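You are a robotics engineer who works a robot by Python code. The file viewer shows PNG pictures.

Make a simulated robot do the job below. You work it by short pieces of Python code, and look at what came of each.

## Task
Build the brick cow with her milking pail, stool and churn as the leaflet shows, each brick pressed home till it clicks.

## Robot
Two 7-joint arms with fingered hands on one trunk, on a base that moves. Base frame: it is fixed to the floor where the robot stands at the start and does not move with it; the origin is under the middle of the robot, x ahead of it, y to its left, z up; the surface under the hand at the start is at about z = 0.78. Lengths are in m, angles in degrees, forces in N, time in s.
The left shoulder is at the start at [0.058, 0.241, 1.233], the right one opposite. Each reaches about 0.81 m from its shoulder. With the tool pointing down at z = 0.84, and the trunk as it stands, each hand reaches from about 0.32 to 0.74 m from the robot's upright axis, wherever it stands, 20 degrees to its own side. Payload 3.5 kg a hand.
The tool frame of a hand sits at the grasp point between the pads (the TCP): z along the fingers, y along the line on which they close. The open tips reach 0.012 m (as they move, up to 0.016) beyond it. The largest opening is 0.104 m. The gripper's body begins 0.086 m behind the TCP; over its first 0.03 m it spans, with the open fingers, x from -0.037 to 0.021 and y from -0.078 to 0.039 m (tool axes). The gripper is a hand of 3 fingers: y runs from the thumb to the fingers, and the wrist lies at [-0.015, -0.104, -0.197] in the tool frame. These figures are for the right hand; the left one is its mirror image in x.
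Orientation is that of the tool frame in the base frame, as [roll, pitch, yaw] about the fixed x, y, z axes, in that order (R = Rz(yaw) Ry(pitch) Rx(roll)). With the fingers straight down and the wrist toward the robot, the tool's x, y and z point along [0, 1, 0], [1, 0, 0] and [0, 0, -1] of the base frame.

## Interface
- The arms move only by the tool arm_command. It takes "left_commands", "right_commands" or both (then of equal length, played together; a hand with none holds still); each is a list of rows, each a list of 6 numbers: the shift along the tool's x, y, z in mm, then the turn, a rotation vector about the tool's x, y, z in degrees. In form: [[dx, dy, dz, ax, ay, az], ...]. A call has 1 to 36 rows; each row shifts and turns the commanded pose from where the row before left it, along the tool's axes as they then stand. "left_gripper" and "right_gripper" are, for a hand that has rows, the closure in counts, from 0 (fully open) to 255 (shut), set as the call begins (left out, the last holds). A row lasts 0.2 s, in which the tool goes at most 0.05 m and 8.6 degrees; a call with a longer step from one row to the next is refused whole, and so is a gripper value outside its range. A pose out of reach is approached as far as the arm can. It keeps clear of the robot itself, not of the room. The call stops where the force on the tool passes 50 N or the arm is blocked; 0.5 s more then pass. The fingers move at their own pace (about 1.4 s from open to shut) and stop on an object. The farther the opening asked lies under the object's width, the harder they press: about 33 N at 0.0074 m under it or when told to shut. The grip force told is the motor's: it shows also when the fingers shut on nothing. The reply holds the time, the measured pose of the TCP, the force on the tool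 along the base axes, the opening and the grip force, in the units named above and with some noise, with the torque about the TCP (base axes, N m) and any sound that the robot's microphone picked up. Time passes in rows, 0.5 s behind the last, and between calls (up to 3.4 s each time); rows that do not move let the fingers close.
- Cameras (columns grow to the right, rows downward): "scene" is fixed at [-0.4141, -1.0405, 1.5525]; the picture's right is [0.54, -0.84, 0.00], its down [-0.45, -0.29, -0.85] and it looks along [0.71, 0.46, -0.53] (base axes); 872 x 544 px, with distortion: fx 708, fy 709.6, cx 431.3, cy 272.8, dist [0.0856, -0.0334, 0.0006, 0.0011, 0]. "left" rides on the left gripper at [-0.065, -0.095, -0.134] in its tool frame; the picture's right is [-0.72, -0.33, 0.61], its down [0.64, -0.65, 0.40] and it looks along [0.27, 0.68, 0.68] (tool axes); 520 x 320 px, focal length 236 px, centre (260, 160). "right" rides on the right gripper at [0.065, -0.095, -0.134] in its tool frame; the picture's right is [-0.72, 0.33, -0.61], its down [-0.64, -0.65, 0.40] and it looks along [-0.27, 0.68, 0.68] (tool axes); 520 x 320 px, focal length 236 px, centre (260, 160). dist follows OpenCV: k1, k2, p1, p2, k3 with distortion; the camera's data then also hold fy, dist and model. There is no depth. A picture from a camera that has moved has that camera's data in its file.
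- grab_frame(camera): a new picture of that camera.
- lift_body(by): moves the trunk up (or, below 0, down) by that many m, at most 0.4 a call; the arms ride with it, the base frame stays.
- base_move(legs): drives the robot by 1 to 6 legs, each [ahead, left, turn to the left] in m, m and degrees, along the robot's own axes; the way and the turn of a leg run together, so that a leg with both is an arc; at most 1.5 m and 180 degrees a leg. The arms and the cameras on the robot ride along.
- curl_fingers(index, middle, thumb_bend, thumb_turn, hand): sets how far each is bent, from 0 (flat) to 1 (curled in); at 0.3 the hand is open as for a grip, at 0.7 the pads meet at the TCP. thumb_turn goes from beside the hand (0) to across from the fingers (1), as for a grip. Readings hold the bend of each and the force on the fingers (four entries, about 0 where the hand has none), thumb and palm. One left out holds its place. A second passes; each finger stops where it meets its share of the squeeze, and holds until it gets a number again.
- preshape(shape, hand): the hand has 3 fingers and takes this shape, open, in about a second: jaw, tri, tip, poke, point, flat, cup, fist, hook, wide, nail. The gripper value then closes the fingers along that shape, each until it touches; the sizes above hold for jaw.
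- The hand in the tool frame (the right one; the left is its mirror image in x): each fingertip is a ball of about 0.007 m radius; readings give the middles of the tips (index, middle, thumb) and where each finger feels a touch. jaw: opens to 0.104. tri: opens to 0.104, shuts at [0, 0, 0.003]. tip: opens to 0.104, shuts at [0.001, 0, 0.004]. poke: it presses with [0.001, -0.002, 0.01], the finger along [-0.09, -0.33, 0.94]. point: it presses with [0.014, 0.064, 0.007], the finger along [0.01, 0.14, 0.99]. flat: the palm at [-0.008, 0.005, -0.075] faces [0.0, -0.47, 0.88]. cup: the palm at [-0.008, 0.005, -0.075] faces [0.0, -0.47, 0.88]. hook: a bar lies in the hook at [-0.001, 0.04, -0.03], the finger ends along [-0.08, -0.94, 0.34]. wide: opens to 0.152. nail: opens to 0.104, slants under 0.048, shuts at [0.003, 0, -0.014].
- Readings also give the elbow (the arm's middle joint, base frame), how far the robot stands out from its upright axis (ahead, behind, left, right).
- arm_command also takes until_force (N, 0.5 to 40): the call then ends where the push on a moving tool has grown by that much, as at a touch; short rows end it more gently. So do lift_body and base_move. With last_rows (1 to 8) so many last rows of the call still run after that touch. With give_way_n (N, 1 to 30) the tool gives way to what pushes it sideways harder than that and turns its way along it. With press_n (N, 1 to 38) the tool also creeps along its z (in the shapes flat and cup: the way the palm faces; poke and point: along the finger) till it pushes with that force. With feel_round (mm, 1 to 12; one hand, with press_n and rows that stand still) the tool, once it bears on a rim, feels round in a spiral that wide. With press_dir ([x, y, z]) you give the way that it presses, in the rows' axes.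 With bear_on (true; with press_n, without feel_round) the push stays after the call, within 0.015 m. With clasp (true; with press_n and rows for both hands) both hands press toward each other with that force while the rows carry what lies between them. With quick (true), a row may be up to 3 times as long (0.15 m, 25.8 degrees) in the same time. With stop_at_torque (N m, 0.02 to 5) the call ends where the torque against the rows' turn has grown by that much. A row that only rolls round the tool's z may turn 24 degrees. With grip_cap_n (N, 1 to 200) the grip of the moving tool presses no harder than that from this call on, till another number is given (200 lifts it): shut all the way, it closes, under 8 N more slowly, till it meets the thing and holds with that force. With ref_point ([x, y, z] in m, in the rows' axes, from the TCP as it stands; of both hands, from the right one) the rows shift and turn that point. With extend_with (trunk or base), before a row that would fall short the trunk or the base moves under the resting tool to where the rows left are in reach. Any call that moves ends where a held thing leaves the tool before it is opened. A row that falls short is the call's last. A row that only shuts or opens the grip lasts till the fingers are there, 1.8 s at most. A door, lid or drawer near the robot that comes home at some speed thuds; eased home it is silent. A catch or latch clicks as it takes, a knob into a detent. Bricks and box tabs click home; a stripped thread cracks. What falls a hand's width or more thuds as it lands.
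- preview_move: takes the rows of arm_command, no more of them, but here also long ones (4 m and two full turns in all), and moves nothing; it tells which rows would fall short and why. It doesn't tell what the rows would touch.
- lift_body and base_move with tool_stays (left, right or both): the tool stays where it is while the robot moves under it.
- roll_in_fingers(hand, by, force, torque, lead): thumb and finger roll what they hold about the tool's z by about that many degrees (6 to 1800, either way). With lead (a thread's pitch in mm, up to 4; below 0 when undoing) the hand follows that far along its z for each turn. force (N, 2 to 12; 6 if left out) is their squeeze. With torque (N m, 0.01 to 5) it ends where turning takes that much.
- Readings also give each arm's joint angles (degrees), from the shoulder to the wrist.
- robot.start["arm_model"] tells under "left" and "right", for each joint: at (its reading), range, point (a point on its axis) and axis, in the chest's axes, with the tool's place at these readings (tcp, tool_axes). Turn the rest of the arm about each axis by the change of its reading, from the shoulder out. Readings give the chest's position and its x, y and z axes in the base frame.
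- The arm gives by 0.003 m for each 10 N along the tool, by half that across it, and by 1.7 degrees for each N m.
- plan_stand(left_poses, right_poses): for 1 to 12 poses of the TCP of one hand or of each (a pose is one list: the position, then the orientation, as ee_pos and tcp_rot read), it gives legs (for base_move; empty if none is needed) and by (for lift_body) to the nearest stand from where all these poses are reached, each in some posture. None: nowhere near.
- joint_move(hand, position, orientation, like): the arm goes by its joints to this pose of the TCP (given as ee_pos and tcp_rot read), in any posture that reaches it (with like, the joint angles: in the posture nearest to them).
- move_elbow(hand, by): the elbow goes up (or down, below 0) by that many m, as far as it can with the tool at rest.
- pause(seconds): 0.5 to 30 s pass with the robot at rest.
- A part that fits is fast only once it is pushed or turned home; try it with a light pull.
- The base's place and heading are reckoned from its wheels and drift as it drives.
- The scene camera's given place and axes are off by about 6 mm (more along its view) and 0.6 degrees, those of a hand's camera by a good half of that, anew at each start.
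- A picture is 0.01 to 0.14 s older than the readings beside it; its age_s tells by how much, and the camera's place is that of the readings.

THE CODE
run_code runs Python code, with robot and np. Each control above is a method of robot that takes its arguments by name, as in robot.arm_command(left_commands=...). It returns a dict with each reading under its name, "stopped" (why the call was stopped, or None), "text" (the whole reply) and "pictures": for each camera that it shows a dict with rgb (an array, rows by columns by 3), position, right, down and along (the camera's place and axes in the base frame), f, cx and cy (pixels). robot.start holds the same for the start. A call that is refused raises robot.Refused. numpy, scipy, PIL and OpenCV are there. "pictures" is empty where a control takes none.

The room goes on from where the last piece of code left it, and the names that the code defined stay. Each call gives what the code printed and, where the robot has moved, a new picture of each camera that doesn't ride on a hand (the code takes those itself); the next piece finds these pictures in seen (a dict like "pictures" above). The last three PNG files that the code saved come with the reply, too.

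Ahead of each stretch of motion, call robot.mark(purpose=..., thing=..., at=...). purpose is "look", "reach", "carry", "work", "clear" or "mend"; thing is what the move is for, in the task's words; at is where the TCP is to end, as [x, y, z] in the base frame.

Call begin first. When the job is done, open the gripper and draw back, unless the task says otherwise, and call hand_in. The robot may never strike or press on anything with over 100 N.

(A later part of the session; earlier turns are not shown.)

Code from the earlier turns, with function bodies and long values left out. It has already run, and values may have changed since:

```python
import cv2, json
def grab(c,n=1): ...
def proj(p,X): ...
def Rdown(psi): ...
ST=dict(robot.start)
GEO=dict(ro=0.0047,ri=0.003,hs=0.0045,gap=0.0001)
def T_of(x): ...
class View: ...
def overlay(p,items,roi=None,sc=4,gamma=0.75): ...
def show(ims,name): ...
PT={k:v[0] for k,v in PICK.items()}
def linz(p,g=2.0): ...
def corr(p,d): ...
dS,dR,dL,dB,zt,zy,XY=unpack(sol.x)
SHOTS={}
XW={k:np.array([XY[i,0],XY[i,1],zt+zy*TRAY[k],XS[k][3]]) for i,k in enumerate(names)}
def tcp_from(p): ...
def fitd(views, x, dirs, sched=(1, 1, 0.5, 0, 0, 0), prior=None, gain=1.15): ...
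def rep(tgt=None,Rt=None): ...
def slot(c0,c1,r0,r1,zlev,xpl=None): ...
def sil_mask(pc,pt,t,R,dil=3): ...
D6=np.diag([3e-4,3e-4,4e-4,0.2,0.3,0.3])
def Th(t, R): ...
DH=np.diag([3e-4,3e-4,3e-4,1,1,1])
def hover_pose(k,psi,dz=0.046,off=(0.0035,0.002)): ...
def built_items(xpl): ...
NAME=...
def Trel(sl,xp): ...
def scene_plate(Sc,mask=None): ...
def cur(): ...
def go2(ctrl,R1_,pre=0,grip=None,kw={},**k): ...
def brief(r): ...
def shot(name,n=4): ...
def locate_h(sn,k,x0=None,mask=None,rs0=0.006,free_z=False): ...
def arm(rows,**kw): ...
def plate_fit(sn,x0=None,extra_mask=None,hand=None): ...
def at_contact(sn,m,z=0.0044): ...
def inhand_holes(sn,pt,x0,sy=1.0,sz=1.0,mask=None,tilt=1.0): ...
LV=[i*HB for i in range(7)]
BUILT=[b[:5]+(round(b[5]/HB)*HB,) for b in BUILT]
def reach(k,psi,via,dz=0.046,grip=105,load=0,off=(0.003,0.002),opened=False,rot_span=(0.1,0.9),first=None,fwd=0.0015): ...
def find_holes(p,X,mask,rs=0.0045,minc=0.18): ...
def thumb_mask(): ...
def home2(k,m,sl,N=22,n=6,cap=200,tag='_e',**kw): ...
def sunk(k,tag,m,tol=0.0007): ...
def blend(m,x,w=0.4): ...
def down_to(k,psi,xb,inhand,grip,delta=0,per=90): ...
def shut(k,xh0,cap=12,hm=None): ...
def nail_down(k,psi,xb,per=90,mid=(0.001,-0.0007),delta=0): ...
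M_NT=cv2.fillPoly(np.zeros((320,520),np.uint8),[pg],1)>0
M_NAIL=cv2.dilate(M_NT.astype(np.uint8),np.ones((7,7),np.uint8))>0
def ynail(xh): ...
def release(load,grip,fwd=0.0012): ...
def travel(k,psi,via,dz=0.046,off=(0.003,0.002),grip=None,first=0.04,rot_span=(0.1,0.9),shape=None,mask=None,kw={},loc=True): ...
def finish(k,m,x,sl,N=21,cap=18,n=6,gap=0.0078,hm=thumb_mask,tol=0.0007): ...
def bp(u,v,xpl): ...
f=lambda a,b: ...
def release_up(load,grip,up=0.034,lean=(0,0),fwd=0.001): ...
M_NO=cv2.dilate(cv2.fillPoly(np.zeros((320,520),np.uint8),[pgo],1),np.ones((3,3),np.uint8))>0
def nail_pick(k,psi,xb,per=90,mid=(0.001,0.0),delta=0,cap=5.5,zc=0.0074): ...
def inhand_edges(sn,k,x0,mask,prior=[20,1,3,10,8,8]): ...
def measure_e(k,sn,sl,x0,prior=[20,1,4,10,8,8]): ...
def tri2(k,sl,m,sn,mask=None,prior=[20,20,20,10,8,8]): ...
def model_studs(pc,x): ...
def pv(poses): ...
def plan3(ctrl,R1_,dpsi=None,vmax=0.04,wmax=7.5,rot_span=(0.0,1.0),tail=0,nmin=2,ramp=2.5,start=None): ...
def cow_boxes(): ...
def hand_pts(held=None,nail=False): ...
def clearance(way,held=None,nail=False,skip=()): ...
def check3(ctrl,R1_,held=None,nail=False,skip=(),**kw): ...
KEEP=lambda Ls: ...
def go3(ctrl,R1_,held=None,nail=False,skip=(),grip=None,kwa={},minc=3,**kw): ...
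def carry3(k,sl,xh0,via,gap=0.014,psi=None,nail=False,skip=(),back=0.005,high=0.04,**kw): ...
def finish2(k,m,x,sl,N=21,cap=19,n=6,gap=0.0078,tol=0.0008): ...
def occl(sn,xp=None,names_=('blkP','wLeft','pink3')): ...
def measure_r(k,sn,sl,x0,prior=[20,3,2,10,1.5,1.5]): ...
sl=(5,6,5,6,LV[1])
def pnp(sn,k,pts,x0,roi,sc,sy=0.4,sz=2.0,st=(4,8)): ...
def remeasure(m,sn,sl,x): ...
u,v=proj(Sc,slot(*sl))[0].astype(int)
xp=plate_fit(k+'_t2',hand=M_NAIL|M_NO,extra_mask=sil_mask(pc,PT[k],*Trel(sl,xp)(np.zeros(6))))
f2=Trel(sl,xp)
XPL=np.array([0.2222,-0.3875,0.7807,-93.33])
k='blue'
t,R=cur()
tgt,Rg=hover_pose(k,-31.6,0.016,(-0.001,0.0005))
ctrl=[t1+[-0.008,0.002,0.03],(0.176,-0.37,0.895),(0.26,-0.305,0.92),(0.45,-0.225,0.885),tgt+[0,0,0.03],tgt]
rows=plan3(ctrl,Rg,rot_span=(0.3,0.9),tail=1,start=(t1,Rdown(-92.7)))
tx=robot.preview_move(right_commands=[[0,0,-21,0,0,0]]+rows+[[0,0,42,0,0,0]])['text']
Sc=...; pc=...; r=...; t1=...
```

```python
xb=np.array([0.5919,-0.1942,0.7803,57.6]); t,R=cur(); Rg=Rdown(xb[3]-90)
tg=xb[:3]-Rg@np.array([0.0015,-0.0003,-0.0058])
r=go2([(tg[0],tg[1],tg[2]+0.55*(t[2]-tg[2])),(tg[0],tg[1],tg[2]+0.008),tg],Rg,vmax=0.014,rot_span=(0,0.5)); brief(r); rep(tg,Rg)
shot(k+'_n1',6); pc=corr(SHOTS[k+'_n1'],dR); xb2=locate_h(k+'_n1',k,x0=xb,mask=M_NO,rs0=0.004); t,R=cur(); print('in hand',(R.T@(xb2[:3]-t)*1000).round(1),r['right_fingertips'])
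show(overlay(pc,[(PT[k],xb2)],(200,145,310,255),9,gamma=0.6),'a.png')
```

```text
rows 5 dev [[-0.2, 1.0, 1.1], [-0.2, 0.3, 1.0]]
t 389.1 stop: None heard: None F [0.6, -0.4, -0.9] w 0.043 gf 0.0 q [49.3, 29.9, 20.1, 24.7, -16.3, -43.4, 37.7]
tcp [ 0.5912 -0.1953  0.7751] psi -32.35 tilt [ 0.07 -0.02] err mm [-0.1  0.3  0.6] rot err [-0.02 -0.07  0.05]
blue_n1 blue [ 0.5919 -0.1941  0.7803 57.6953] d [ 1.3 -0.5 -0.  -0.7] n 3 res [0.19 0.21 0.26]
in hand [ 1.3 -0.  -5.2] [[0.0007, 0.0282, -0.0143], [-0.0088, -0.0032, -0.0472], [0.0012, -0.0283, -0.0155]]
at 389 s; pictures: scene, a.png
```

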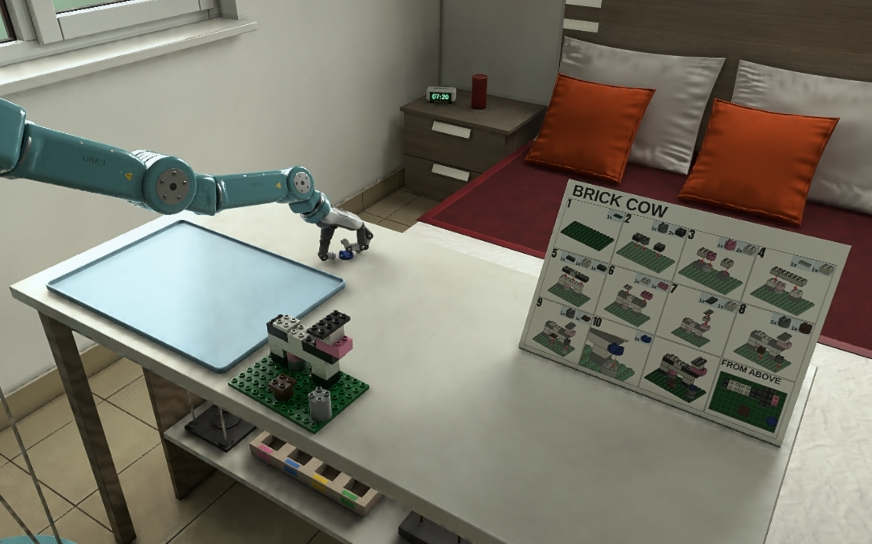

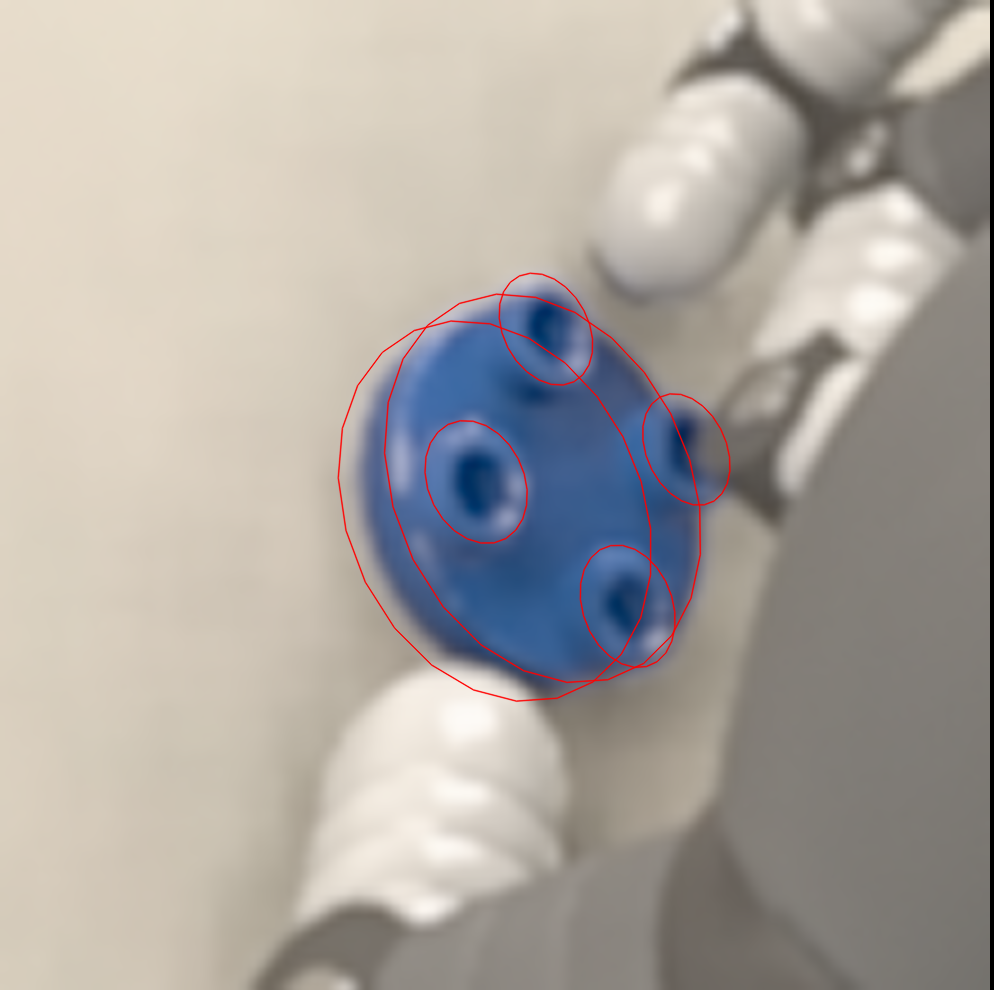

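```python
Sc=corr(grab('scene',8),dS)
for h in (0.0064,0.0052,0.004):
    pt=dict(PT['blue'],h=h); x0=np.r_[xb2,0,0]; x0[2]+=0.0064-h
    Vs=[View(linz(corr(SHOTS[s],dR),0.8),pt,x0,blur=0.9,mask=M_NO) for s in ('blue_n1','blue_h','brP_h')]
    xx=fitd(Vs,x0,D6[[0,1,2,3]],sched=(1,1,0,0,0,0)); print(h,xx[:4],'top',round(xx[2]+h,4),[round(float(v.q),3) for v in Vs])
pc=corr(SHOTS['brP_h'],dR); u,v=proj(pc,xb2[:3])[0].astype(int)
show([overlay(pc,[(PT['blue'],xb2)],(u-25,v-25,u+25,v+20),16,gamma=0.7),overlay(pc,[],(u-25,v-25,u+25,v+20),16,gamma=0.7)],'a.png')
```

```text
0.0064 [ 0.592  -0.195   0.7792 57.8377] top 0.7856 [0.779, 0.865, 0.899]
0.0052 [ 0.5921 -0.1952  0.7804 57.6135] top 0.7856 [0.793, 0.872, 0.897]
0.004 [ 0.592  -0.1951  0.7818 57.6295] top 0.7858 [0.828, 0.886, 0.912]
at 389 s; pictures: a.png
```

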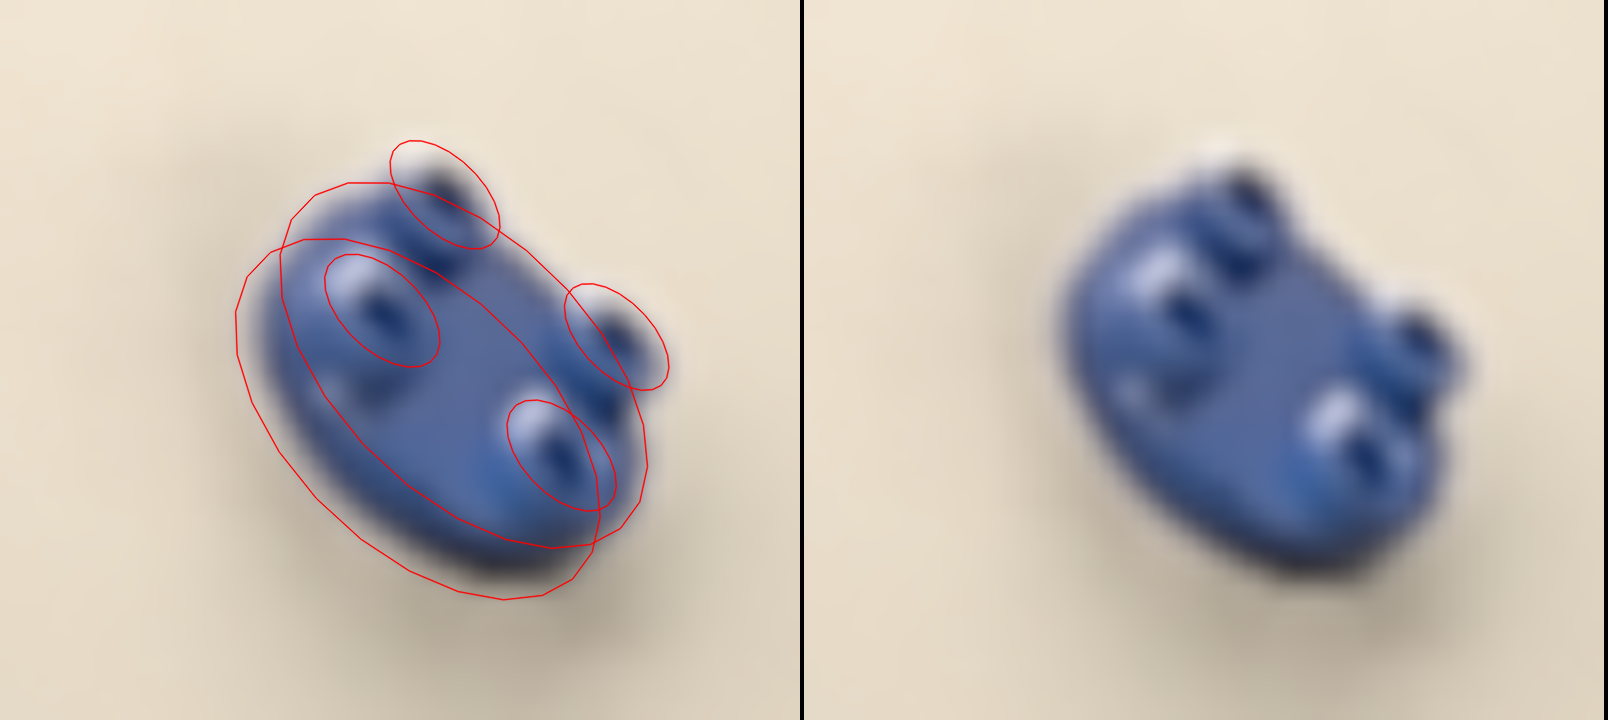

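```python
r=arm([[0]*6]*4,press_n=3.5); brief(r); rep()
ff=r['right_finger forces']
if ff[0]+ff[4]<1.5: r=arm([[0]*6]*2,press_n=3.5); brief(r); rep()
r=arm([[0]*6]*5,press_n=3,right_gripper=255,grip_cap_n=5.5); brief(r); rep(); print('  tips',r['right_fingertips'])
shot(k+'_n2',5)
xh=inhand_holes(k+'_n2',PT[k],ynail([0.0013,-0.002,-0.0068,0,0,0]),2.0,0.7,M_NT,tilt=1.5)
t,R=tcp_from(SHOTS[k+'_n2']); i0=overlay(corr(SHOTS[k+'_n2'],dR),[(PT[k],Th(t,R)(xh))],(200,145,310,255),8,gamma=0.6)
sl=(10,11,5,6,LV[2])
if r['right_gripper_force']>3 and inhand_holes.ok and abs(xh[0]-0.0012)<0.003:
    robot.mark(purpose='carry',thing=NAME[k],at=[float(v) for v in slot(*sl)+[0,0,-0.006]])
    r=arm([[0,0,-4,0,0,0],[0,0,-8,0,0,0],[0,0,-8,0,0,0]]); brief(r); print('  tips',r['right_fingertips']); rep()
    shot(k+'_n3',6); x0=ynail(xh); x0[2]+=0.0015
    xh=inhand_holes(k+'_n3',PT[k],x0,0.5,2.0,M_NT,tilt=6)
    t,R=tcp_from(SHOTS[k+'_n3']); show([i0,overlay(corr(SHOTS[k+'_n3'],dR),[(PT[k],Th(t,R)(xh))],(200,145,310,255),8,gamma=0.6)],'a.png')
else: show(i0,'a.png')
```

```text
t 390.3 stop: None heard: None F [-1.6, 0.0, 5.4] w 0.0421 gf 0.1 q [52.2, 30.7, 19.1, 18.7, -17.8, -40.1, 39.1]
  touch [[4.9, 24.1, -6.8], None, [-2.4, -23.7, -7.7]] ff [3.0, 0.0, 0.0, 0.1, 2.7, 0.0]
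tcp [ 0.5923 -0.1947  0.7736] psi -32.26 tilt [ 0.15 -0.05]
t 391.8 stop: None heard: None F [-0.3, 0.5, 4.1] w 0.0272 gf 5.6 q [51.1, 30.4, 19.5, 20.7, -17.2, -41.1, 38.6]
  touch [[1.7, 15.5, -11.0], None, [1.7, -16.9, -10.1]] ff [7.5, 0.0, 0.1, 0.0, 7.5, 0.0]
tcp [ 0.5913 -0.1957  0.773 ] psi -32.30 tilt [0.14 0.  ]
  tips [[0.0038, 0.0199, -0.0138], [-0.0094, -0.0028, -0.052], [0.0023, -0.0219, -0.015]]
blue_n2 in hand [ 1.21 -0.86 -6.86 -1.3   0.54  0.63] n 3 res [0.14 0.26 0.14]
t 392.7 stop: None heard: None F [0.0, 1.1, 0.8] w 0.0266 gf 5.6 q [46.2, 29.2, 21.3, 33.3, -14.3, -49.1, 35.4]
  touch [[0.6, 15.5, -11.2], None, [0.3, -16.2, -10.4]] ff [5.7, 0.1, 0.1, 0.1, 5.7, 0.1]
  tips [[0.0038, 0.0199, -0.0138], [-0.0091, -0.0033, -0.0582], [0.0023, -0.0219, -0.015]]
tcp [ 0.5902 -0.1955  0.7916] psi -32.31 tilt [0.01 0.05]
blue_n3 in hand [ 1.01 -0.36 -5.95 -1.25 -0.65  0.51] n 3 res [0.05 0.1  0.05]
at 393 s; pictures: scene, a.png
```

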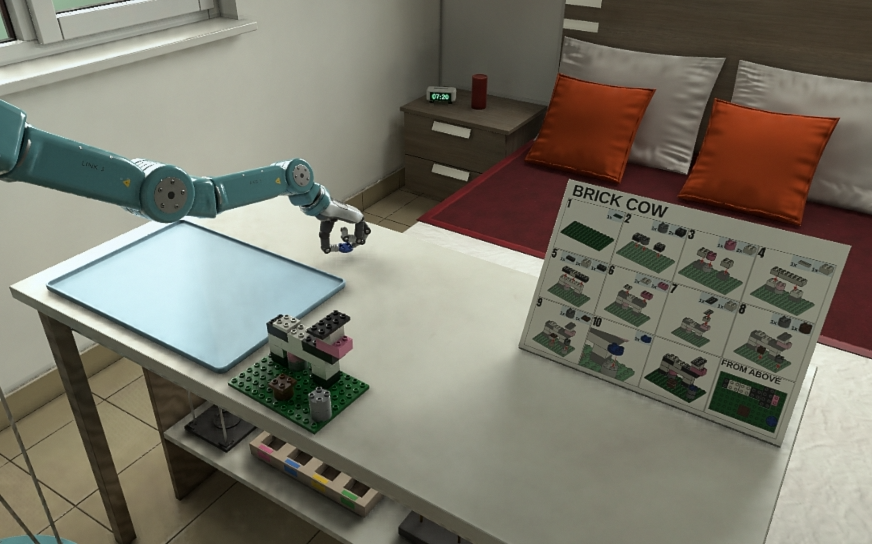

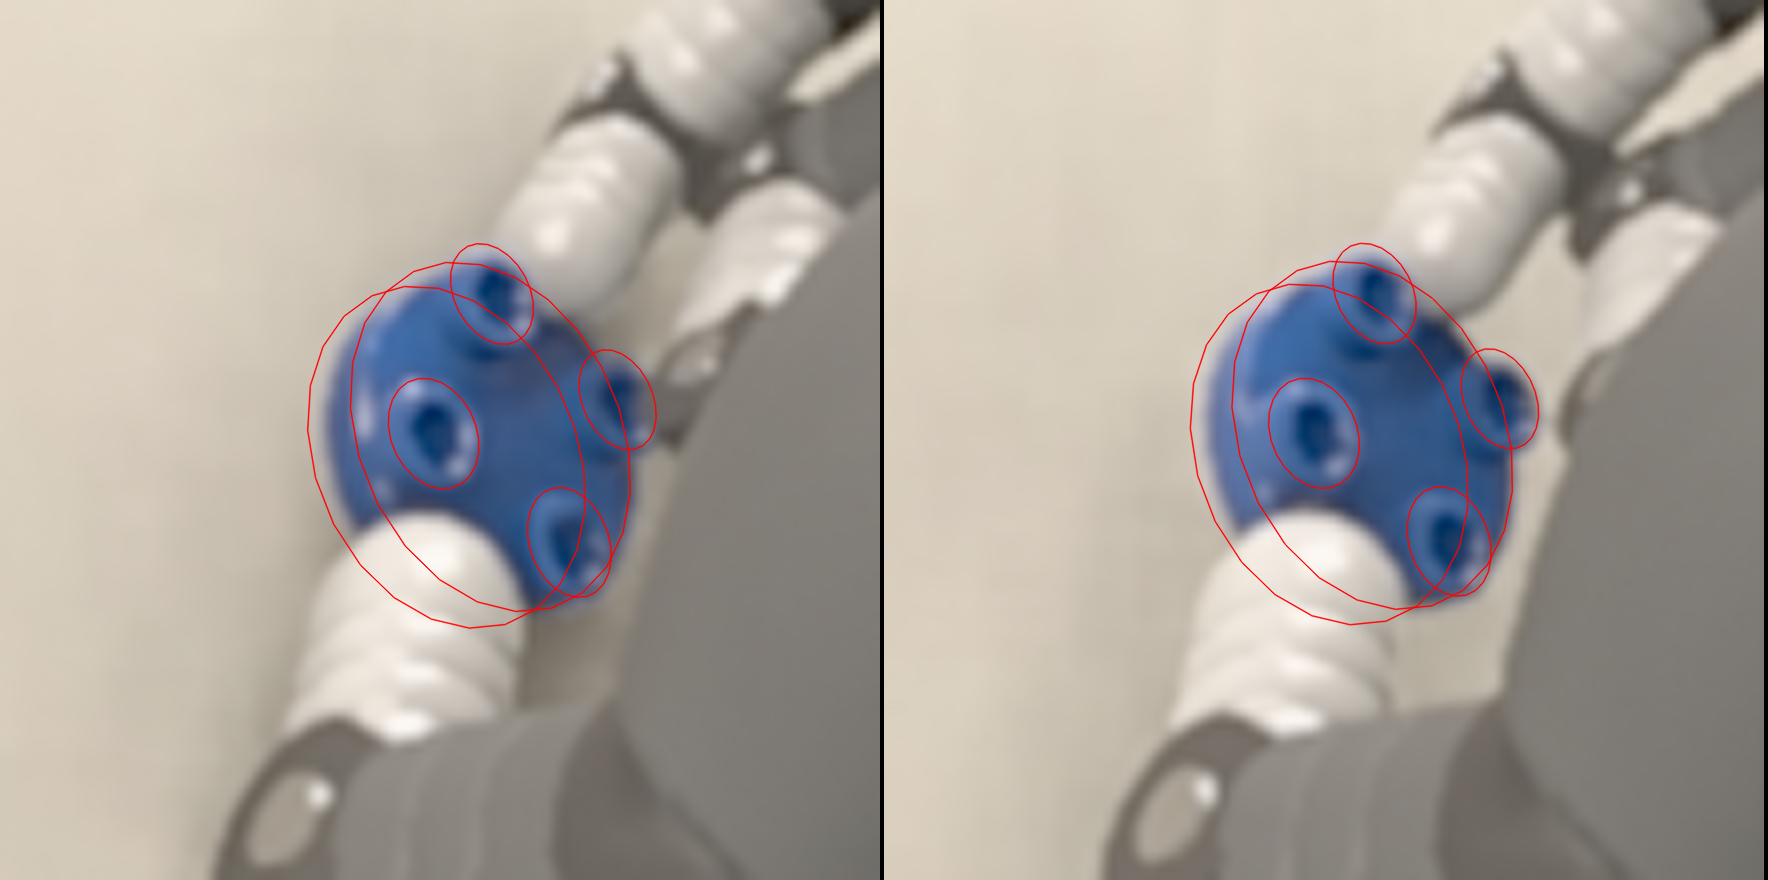

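```python
x0=np.array([0.001,-0.0004,-0.0058,-1.25,0,0])
carry3(k,sl,x0,[(0.47,-0.26,0.90),(0.28,-0.39,0.965),(0.172,-0.465,0.955)],gap=0.0135,nail=True,skip=('g2','g3'),back=0.008,high=0.045,rot_span=(0.1,0.65),minc=7)
def measure_b(k,sn,sl,x0,sy=0.5,sz=1.5,tilt=4):
    p=SHOTS[sn]; pc=corr(p,dR); t,R=tcp_from(p); f=Th(t,R); oc=occl(sn)
    xp=plate_fit(sn,extra_mask=sil_mask(pc,PT[k],*f(x0))&~oc,hand=M_NAIL&~oc); oc=cv2.erode(occl(sn,xp).astype(np.uint8),np.ones((5,5),np.uint8))>0
    xh2=inhand_holes(sn,PT[k],x0,sy,sz,oc,tilt); s=slot(*sl,xp); tb,Rb=f(xh2)
    dy=(np.degrees(np.arctan2(Rb[1,0],Rb[0,0]))-xp[3]+45)%90-45; mid=tb-s+0.0035*Rb[:,2]
    print('brick-slot mm',((tb-s)*1000).round(1),'mid',(mid*1000).round(1),'yaw',round(dy,1),'normal',np.degrees(Rb[:2,2]).round(1),'slot in hand',(R.T@(s-t)*1000).round(1))
    roi=(190,145,310,265); sc=8
    im=overlay(pc,[(PT[k],(s,T_of(xp)[1]),(255,255,0)),(PT[k],(tb,Rb))],roi,sc,gamma=0.55)
    for u,v in inhand_holes.h: cv2.drawMarker(im,(int((u-roi[0]+.5)*sc),int((v-roi[1]+.5)*sc)),(255,0,255),cv2.MARKER_CROSS,8)
    return dict(xh=xh2,xp=xp,d=tb-s,dy=dy,R=R,im=im,t=t,Rb=Rb,mk=M_NAIL|occl(sn,xp),mid=mid)
m=measure_b(k,k+'_p0',sl,ynail(xh)); x,i1,i2=tri2(k,sl,m,k+'_p0',mask=m['mk']); show([m['im'],i1],'a.png')
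```

```text
rows 20 min clear 8.0 dev [[-0.6, 1.7, -3.9], [1.1, 1.9, -4.2]]
t 397.1 stop: None heard: None F [-0.3, 0.2, 0.1] w 0.0259 gf 5.6 q [19.7, 8.2, 94.7, 104.8, -30.1, -77.1, 23.4]
  touch [[-1.0, 16.1, -8.8], None, [-0.7, -16.1, -9.0]] ff [4.9, 0.1, 0.1, 0.0, 4.7, 0.1]
tcp [ 0.1849 -0.464   0.8278] psi -94.93 tilt [0.28 0.11] err mm [ 0.3  1.8 -4. ] rot err [ 0.11 -0.28 -0.35]
blue_p0 plate [  0.2208  -0.3874   0.7801 -93.1644  -0.0686  -0.0303] n 24 (on bricks 16, res 0.26) med px 0.26 out 0
blue_p0 in hand [ 1.73 -0.3  -4.8   3.92 -0.15 -7.64] n 2 res [0.18 0.21]
brick-slot mm [0.1 1.7 9.1] mid [ 0.5  1.7 12.6] yaw -5.7 normal [ 7.3 -0.6] slot in hand [-0.2  1.5  4.2]
scene plate [  0.2206  -0.3877   0.7807 -93.5367] 0.79
tri world d [1.2 1.6 7.7] yaw -2.7 normal [ 5.8 -4.4] q 0.27 0.76
at 397 s; pictures: scene, a.png
```

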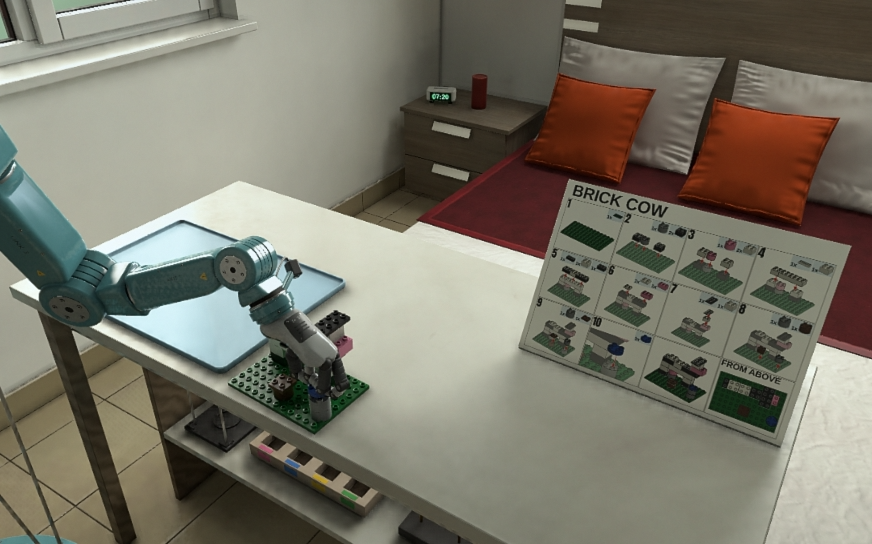

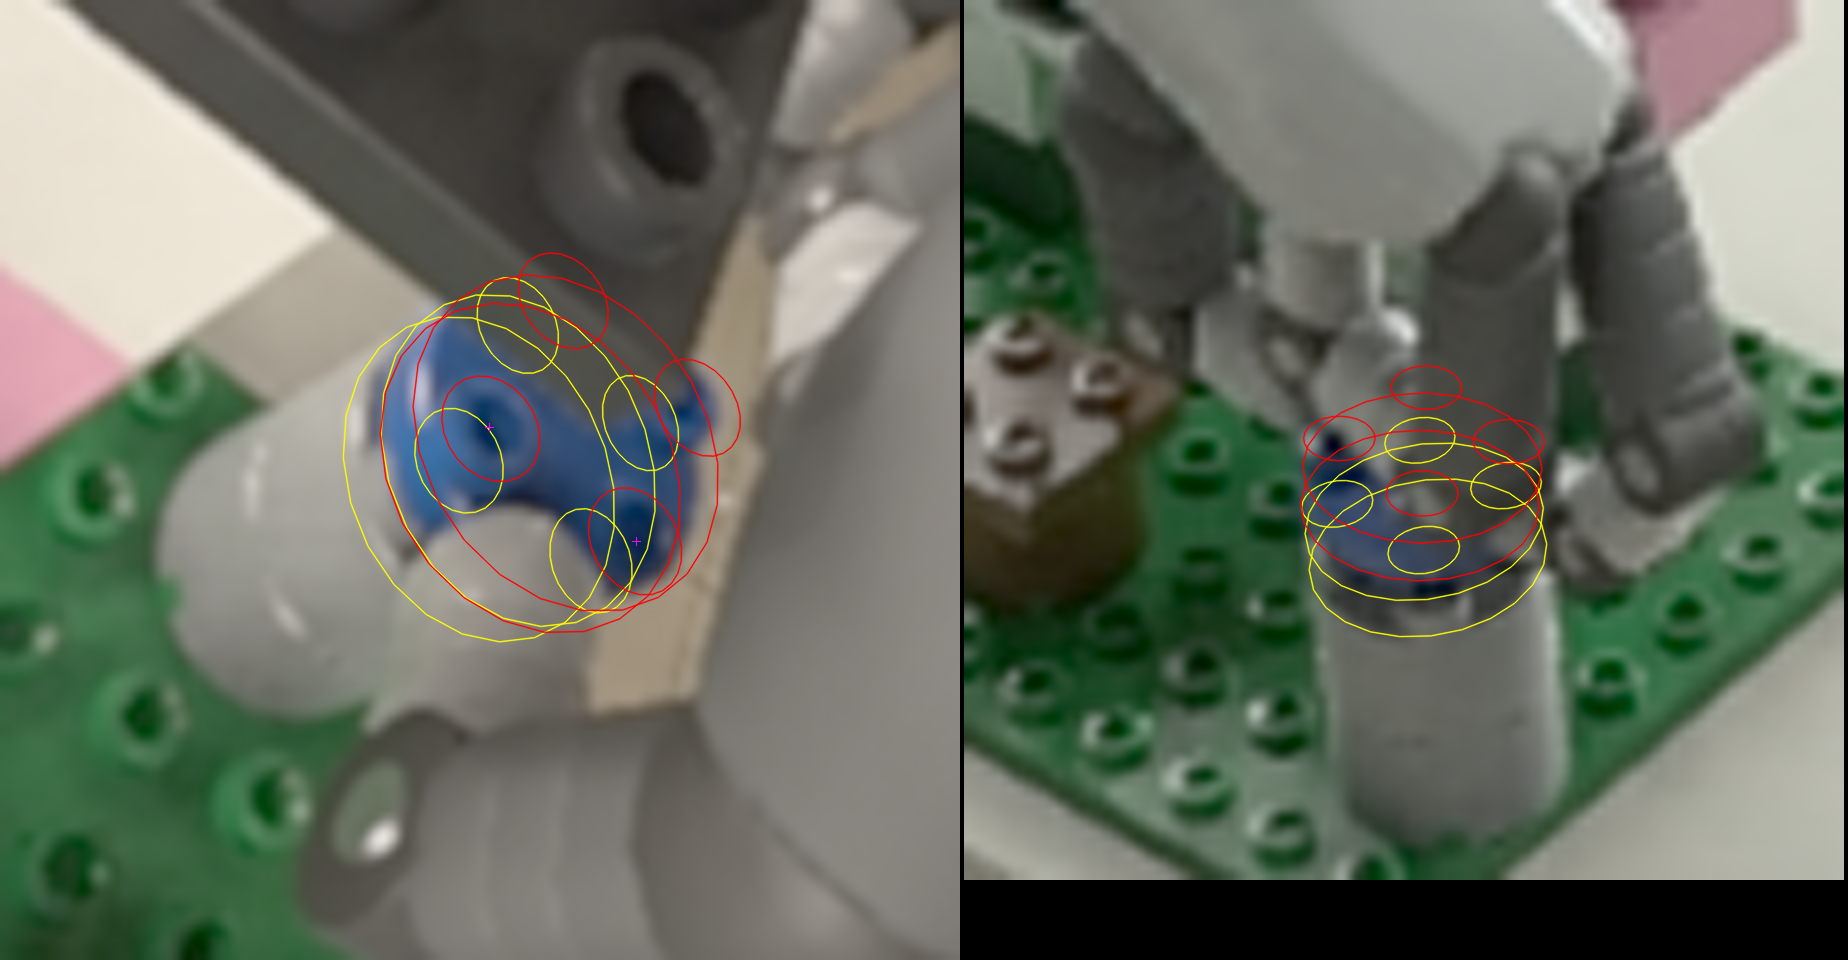

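```python
mk=cv2.dilate(M_NT.astype(np.uint8),np.ones((3,3),np.uint8))>0
oc=cv2.erode(occl(k+'_p0',m['xp']).astype(np.uint8),np.ones((3,3),np.uint8))>0
PT['blue_t']=dict(PT['blue'],h=0.0044)
def efit(sn,x0,mask,prior=[20,1.5,4,10,6,8]):
    p=SHOTS[sn]; t,R=tcp_from(p); f=Th(t,R)
    def g(x): tb,Rb=f(x); return tb+0.002*Rb[:,2],Rb
    V=View(linz(corr(p,dR),0.8),PT['blue_t'],x0,blur=0.9,mask=mask,Tf=g)
    x=fitd([V],x0,DH,sched=(2,1,1,0.5,0,0,0,0),prior=prior); tb,Rb=f(x)
    print(sn,(x*[1e3,1e3,1e3,1,1,1]).round(1),'mid',(R.T@(tb+0.0035*Rb[:,2]-t)*1000).round(1),round(V.q,2)); return x
xn3=np.array([0.00101,-0.00036,-0.00595,-1.25,-0.65,0.51])
efit(k+'_n3',xn3,mk); efit(k+'_n3',xn3,mk|oc)
res=[efit(k+'_p0',np.array(x0),mk|oc) for x0 in ([0.002,-0.0002,-0.005,0,0,-3],[0.003,-0.0002,-0.004,3,0,-8],[0.002,-0.0002,-0.006,0,3,2])]
pc=corr(SHOTS[k+'_p0'],dR); t,R=tcp_from(SHOTS[k+'_p0'])
show([overlay(pc,[(PT[k],Th(t,R)(res[0]))],(225,170,295,230),13,gamma=0.5),overlay(pc,[],(225,170,295,230),13,gamma=0.5)],'a.png')
show([overlay(corr(SHOTS[k+'_n3'],dR),[],(225,170,295,230),13,gamma=0.5)],'b.png')
```

```text
blue_n3 [ 0.3 -0.  -5.5 -0.4  0.4  0.3] mid [ 0.3 -0.1 -9. ] 0.86
blue_n3 [ 0.7 -0.2 -5.7 -0.9  0.1 -0. ] mid [ 0.7 -0.2 -9.2] 0.87
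blue_p0 [ 3.1 -0.1 -4.9 -1.6  4.2 -5.2] mid [ 2.1 -1.  -8.5] 0.68
blue_p0 [  3.9  -0.3  -3.5   2.5   4.2 -11.3] mid [ 1.6 -1.1 -7.2] 0.7
blue_p0 [ 3.2 -0.4 -5.6 -2.1  4.3 -3.9] mid [ 2.4 -1.3 -9.2] 0.68
at 397 s; pictures: a.png, b.png
```

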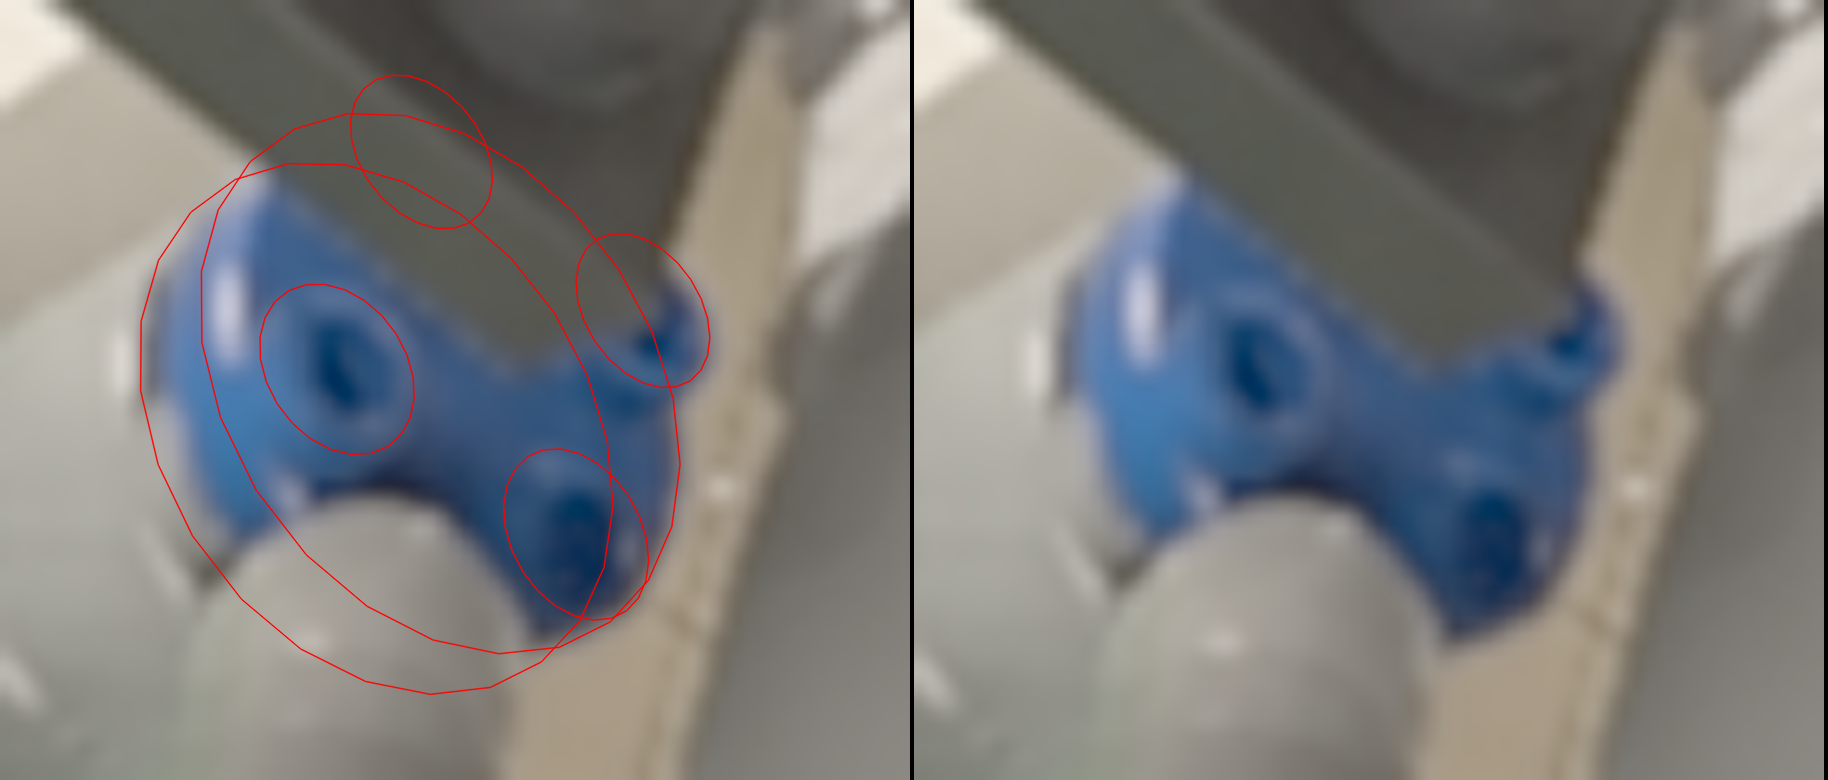

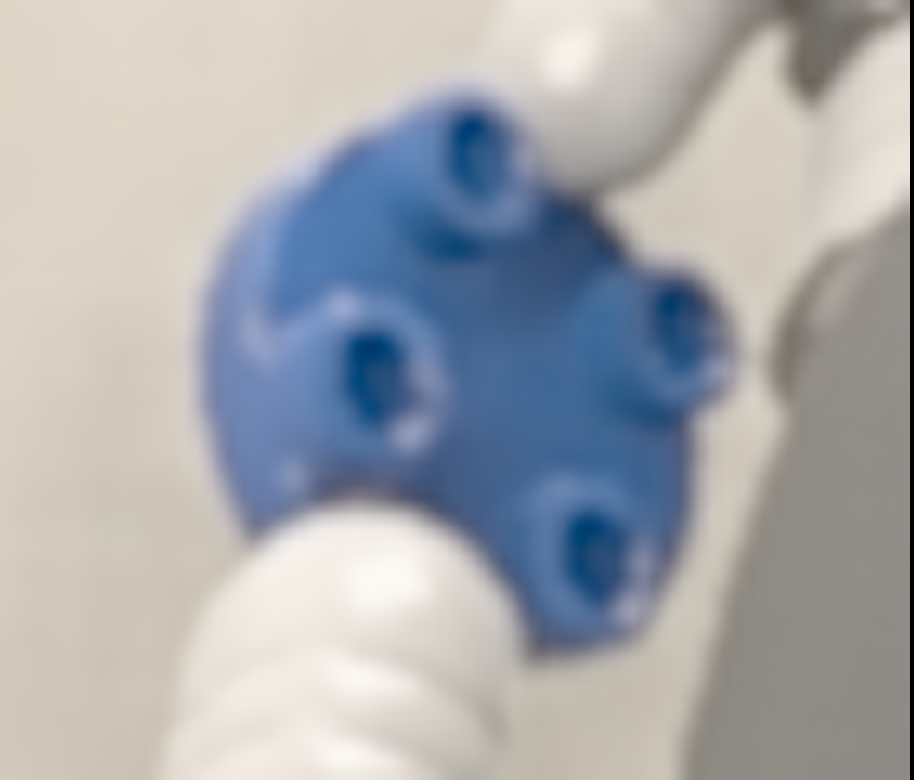

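```python
print(k, sl, XPL)
print(cur())
print(m.keys())
print(res)
```

```text
blue (10, 11, 5, 6, 0.0386) [  0.2222  -0.3875   0.7807 -93.33  ]
(array([ 0.1849, -0.464 ,  0.8278]), array([[ 0.9963, -0.0859,  0.0049],
       [-0.0859, -0.9963,  0.002 ],
       [ 0.0047, -0.0024, -1.    ]]))
dict_keys(['xh', 'xp', 'd', 'dy', 'R', 'im', 't', 'Rb', 'mk', 'mid'])
[array([ 0.0031, -0.0001, -0.0049, -1.6032,  4.2175, -5.2392]), array([  0.0039,  -0.0003,  -0.0035,   2.5054,   4.2094, -11.2988]), array([ 0.0032, -0.0004, -0.0056, -2.1084,  4.322 , -3.8912])]
at 397 s; pictures: none, as the robot has not moved
```

```python
p=shot('blue_p0b',8)
pc=corr(p,dR); t,R=tcp_from(p)
print(t,R, ST['right_fingertips'] if 'right_fingertips' in ST else None)
print({k_:v for k_,v in ST.items() if k_.startswith('right') and k_ not in('right_fingertips',)})
s=slot(*sl,m['xp']); print(s,m['xp'])
ims=[]
tb,Rb=Th(t,R)(res[0])
im=overlay(pc,[(PT[k],(s,T_of(m['xp'])[1]),(255,255,0)),(PT[k],(tb,Rb))],(190,145,310,265),7,gamma=0.55)
im0=overlay(pc,[],(190,145,310,265),7,gamma=0.55)
from PIL import Image
Image.fromarray(np.hstack([im0,im])).save('a.png')
Image.fromarray(cv2.resize(p['rgb'].astype(np.uint8),None,fx=3,fy=3,interpolation=cv2.INTER_CUBIC)).save('b.png')
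```

```text
[ 0.1849 -0.464   0.8278] [[ 0.9963 -0.0859  0.0049]
 [-0.0859 -0.9963  0.002 ]
 [ 0.0047 -0.0024 -1.    ]] [[0.0029, 0.0205, -0.0129], [-0.0091, -0.0033, -0.0582], [0.0023, -0.0219, -0.015]]
{'right_ee_pos': [0.1857, -0.4639, 0.8276], 'right_tcp_rot': [-179.9, -0.2, -4.9], 'right_contact_force': [-0.3, 0.2, 0.1], 'right_wrist_torque': [-0.01, 0.0, -0.02], 'right_gripper_width': 0.0259, 'right_gripper_force': 5.6, 'right_shape': 'nail', 'right_bend': [0.71, 1.0, 0.5, 1.0], 'right_finger forces': [4.9, 0.1, 0.1, 0.0, 4.7, 0.1], 'right_joint angles': [19.7, 8.2, 94.7, 104.8, -30.1, -77.1, 23.4], 'right_elbow': [0.0804, -0.1111, 0.9506], "right joints allow a turn about the tool's z of": [150.0, -230.0], 'right_mean force': [0.3, -0.35, 3.14], 'right_touch': [[-0.001, 0.0161, -0.0088], None, [-0.0007, -0.0161, -0.009]]}
[ 0.1845 -0.4655  0.8236] [  0.2208  -0.3874   0.7801 -93.1644  -0.0686  -0.0303]
at 397 s; pictures: a.png, b.png
```

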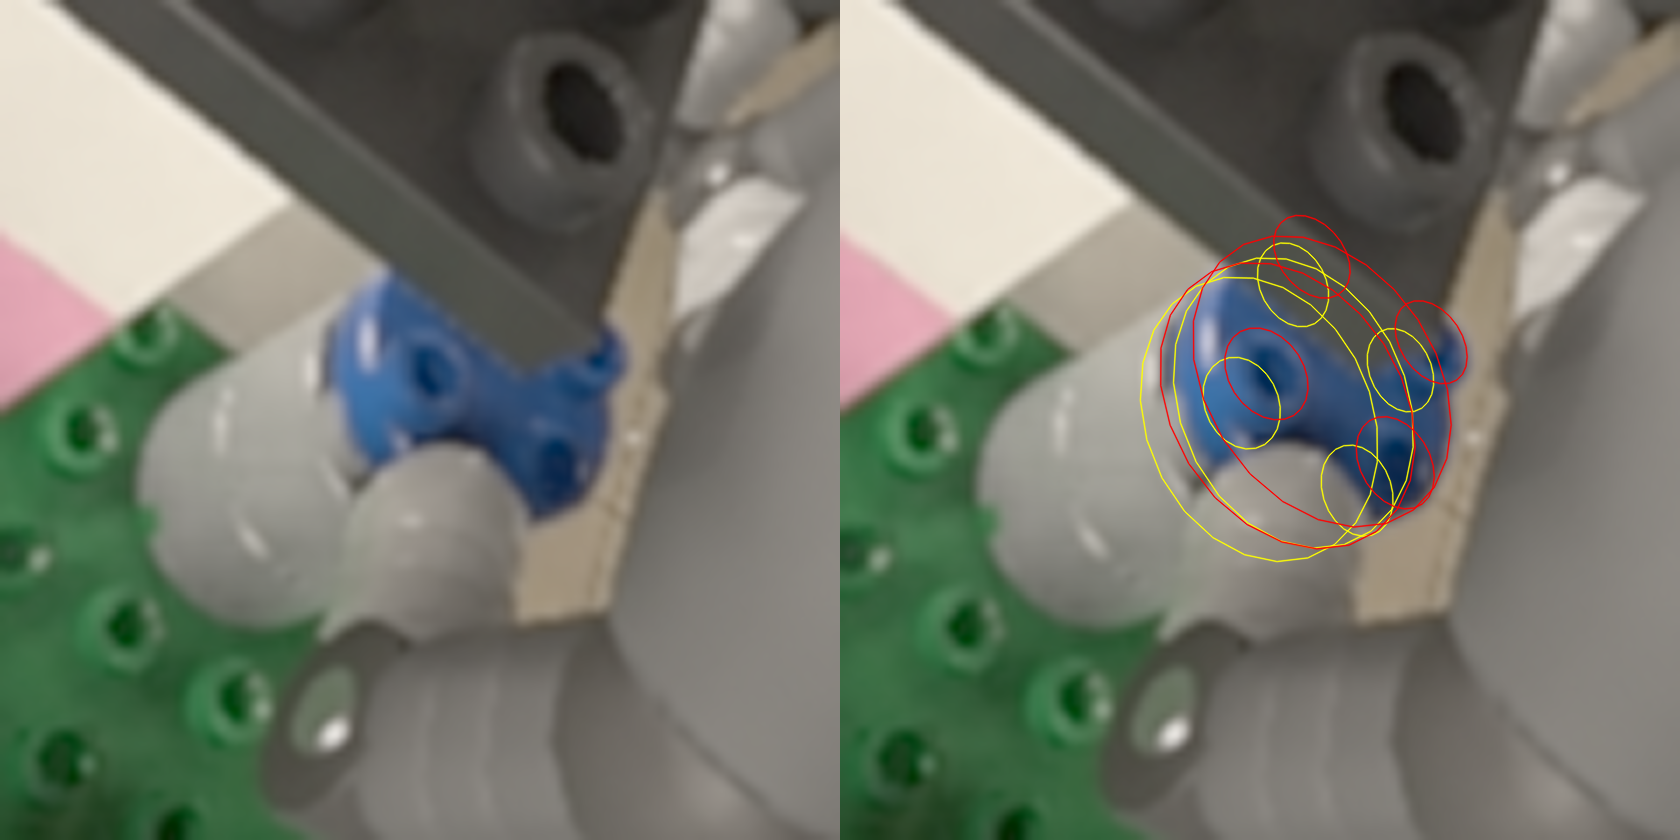

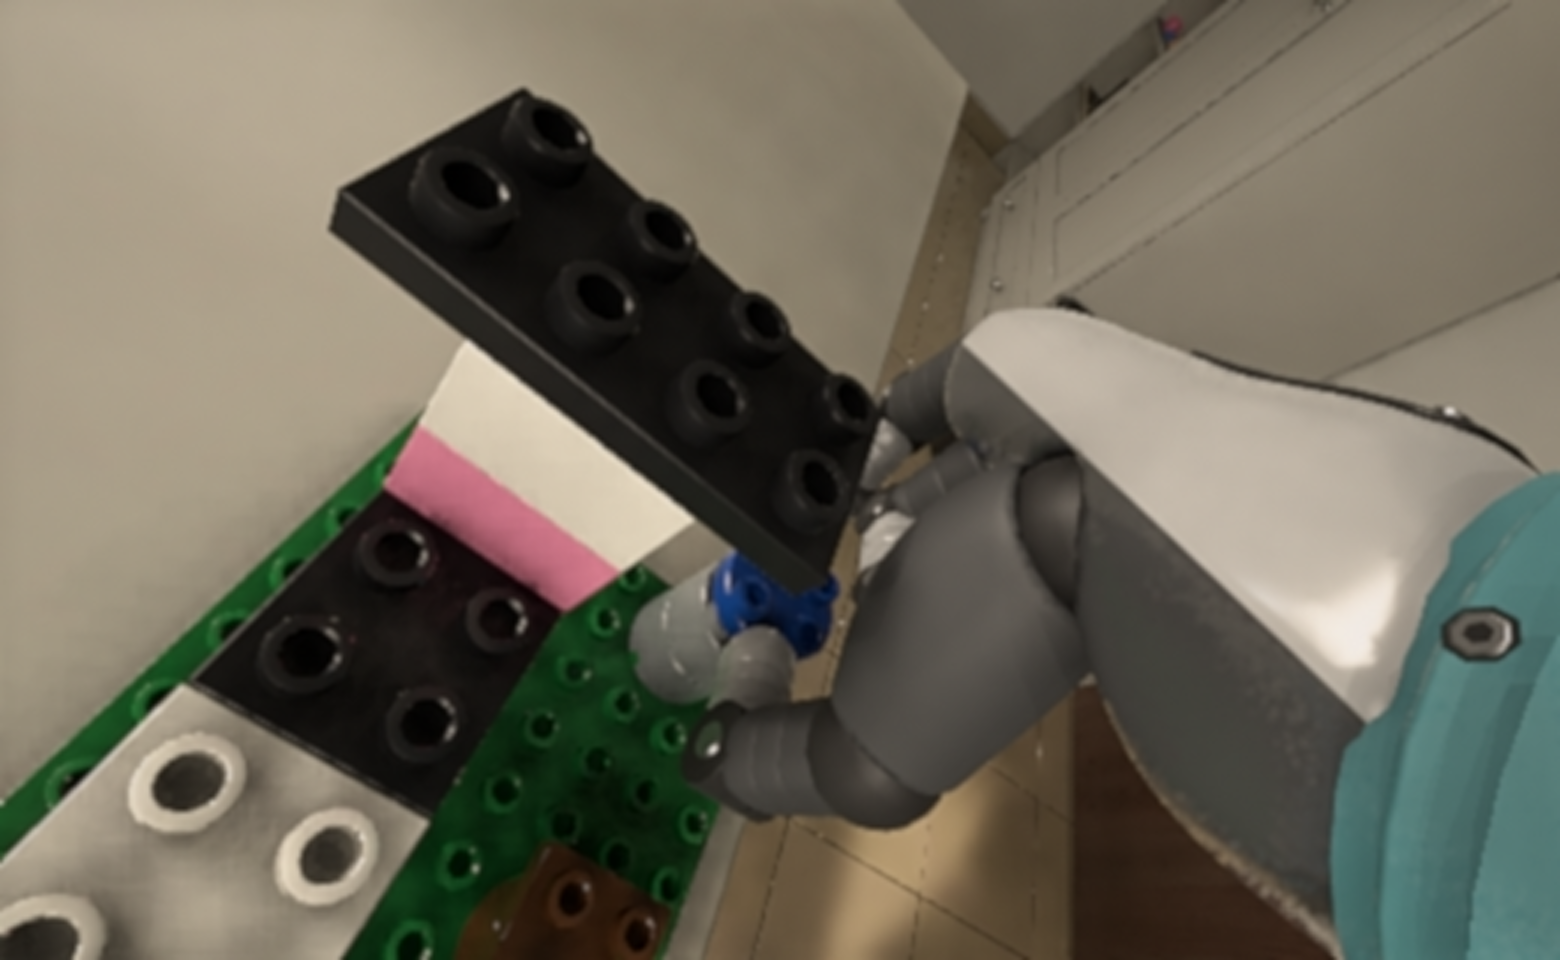

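```python
p=shot('blue_p0b',16)
pc=corr(p,dR)
roi=(230,175,286,226); sc=16
a=p['rgb'].astype(np.float32)[roi[1]:roi[3],roi[0]:roi[2]]
b=np.clip((a[...,2]-10)/(a[...,2].max()*0.8),0,1)
big=cv2.resize(np.clip((a/150)**0.7*255,0,255).astype(np.uint8),None,fx=sc,fy=sc,interpolation=cv2.INTER_CUBIC)
bb=cv2.resize((b*255).astype(np.uint8),None,fx=sc,fy=sc,interpolation=cv2.INTER_CUBIC)
Image.fromarray(np.hstack([big,np.dstack([bb]*3)])).save('a.png')
print(PT['blue'],PT['blue_t'],GEO)
print(list(SHOTS.keys())[-12:])
```

```text
{'nx': 2, 'ny': 2, 'h': 0.0064, 'rnd': True} {'nx': 2, 'ny': 2, 'h': 0.0044, 'rnd': True} {'ro': 0.00475, 'ri': 0.0027, 'hs': 0.0046, 'gap': 0.0001}
['brP_p1', 'brP_s1', 'brP_e', 'brP_t0', 'brP_t1', 'brP_t2', 'blue_h', 'blue_n1', 'blue_n2', 'blue_n3', 'blue_p0', 'blue_p0b']
at 397 s; pictures: a.png
```

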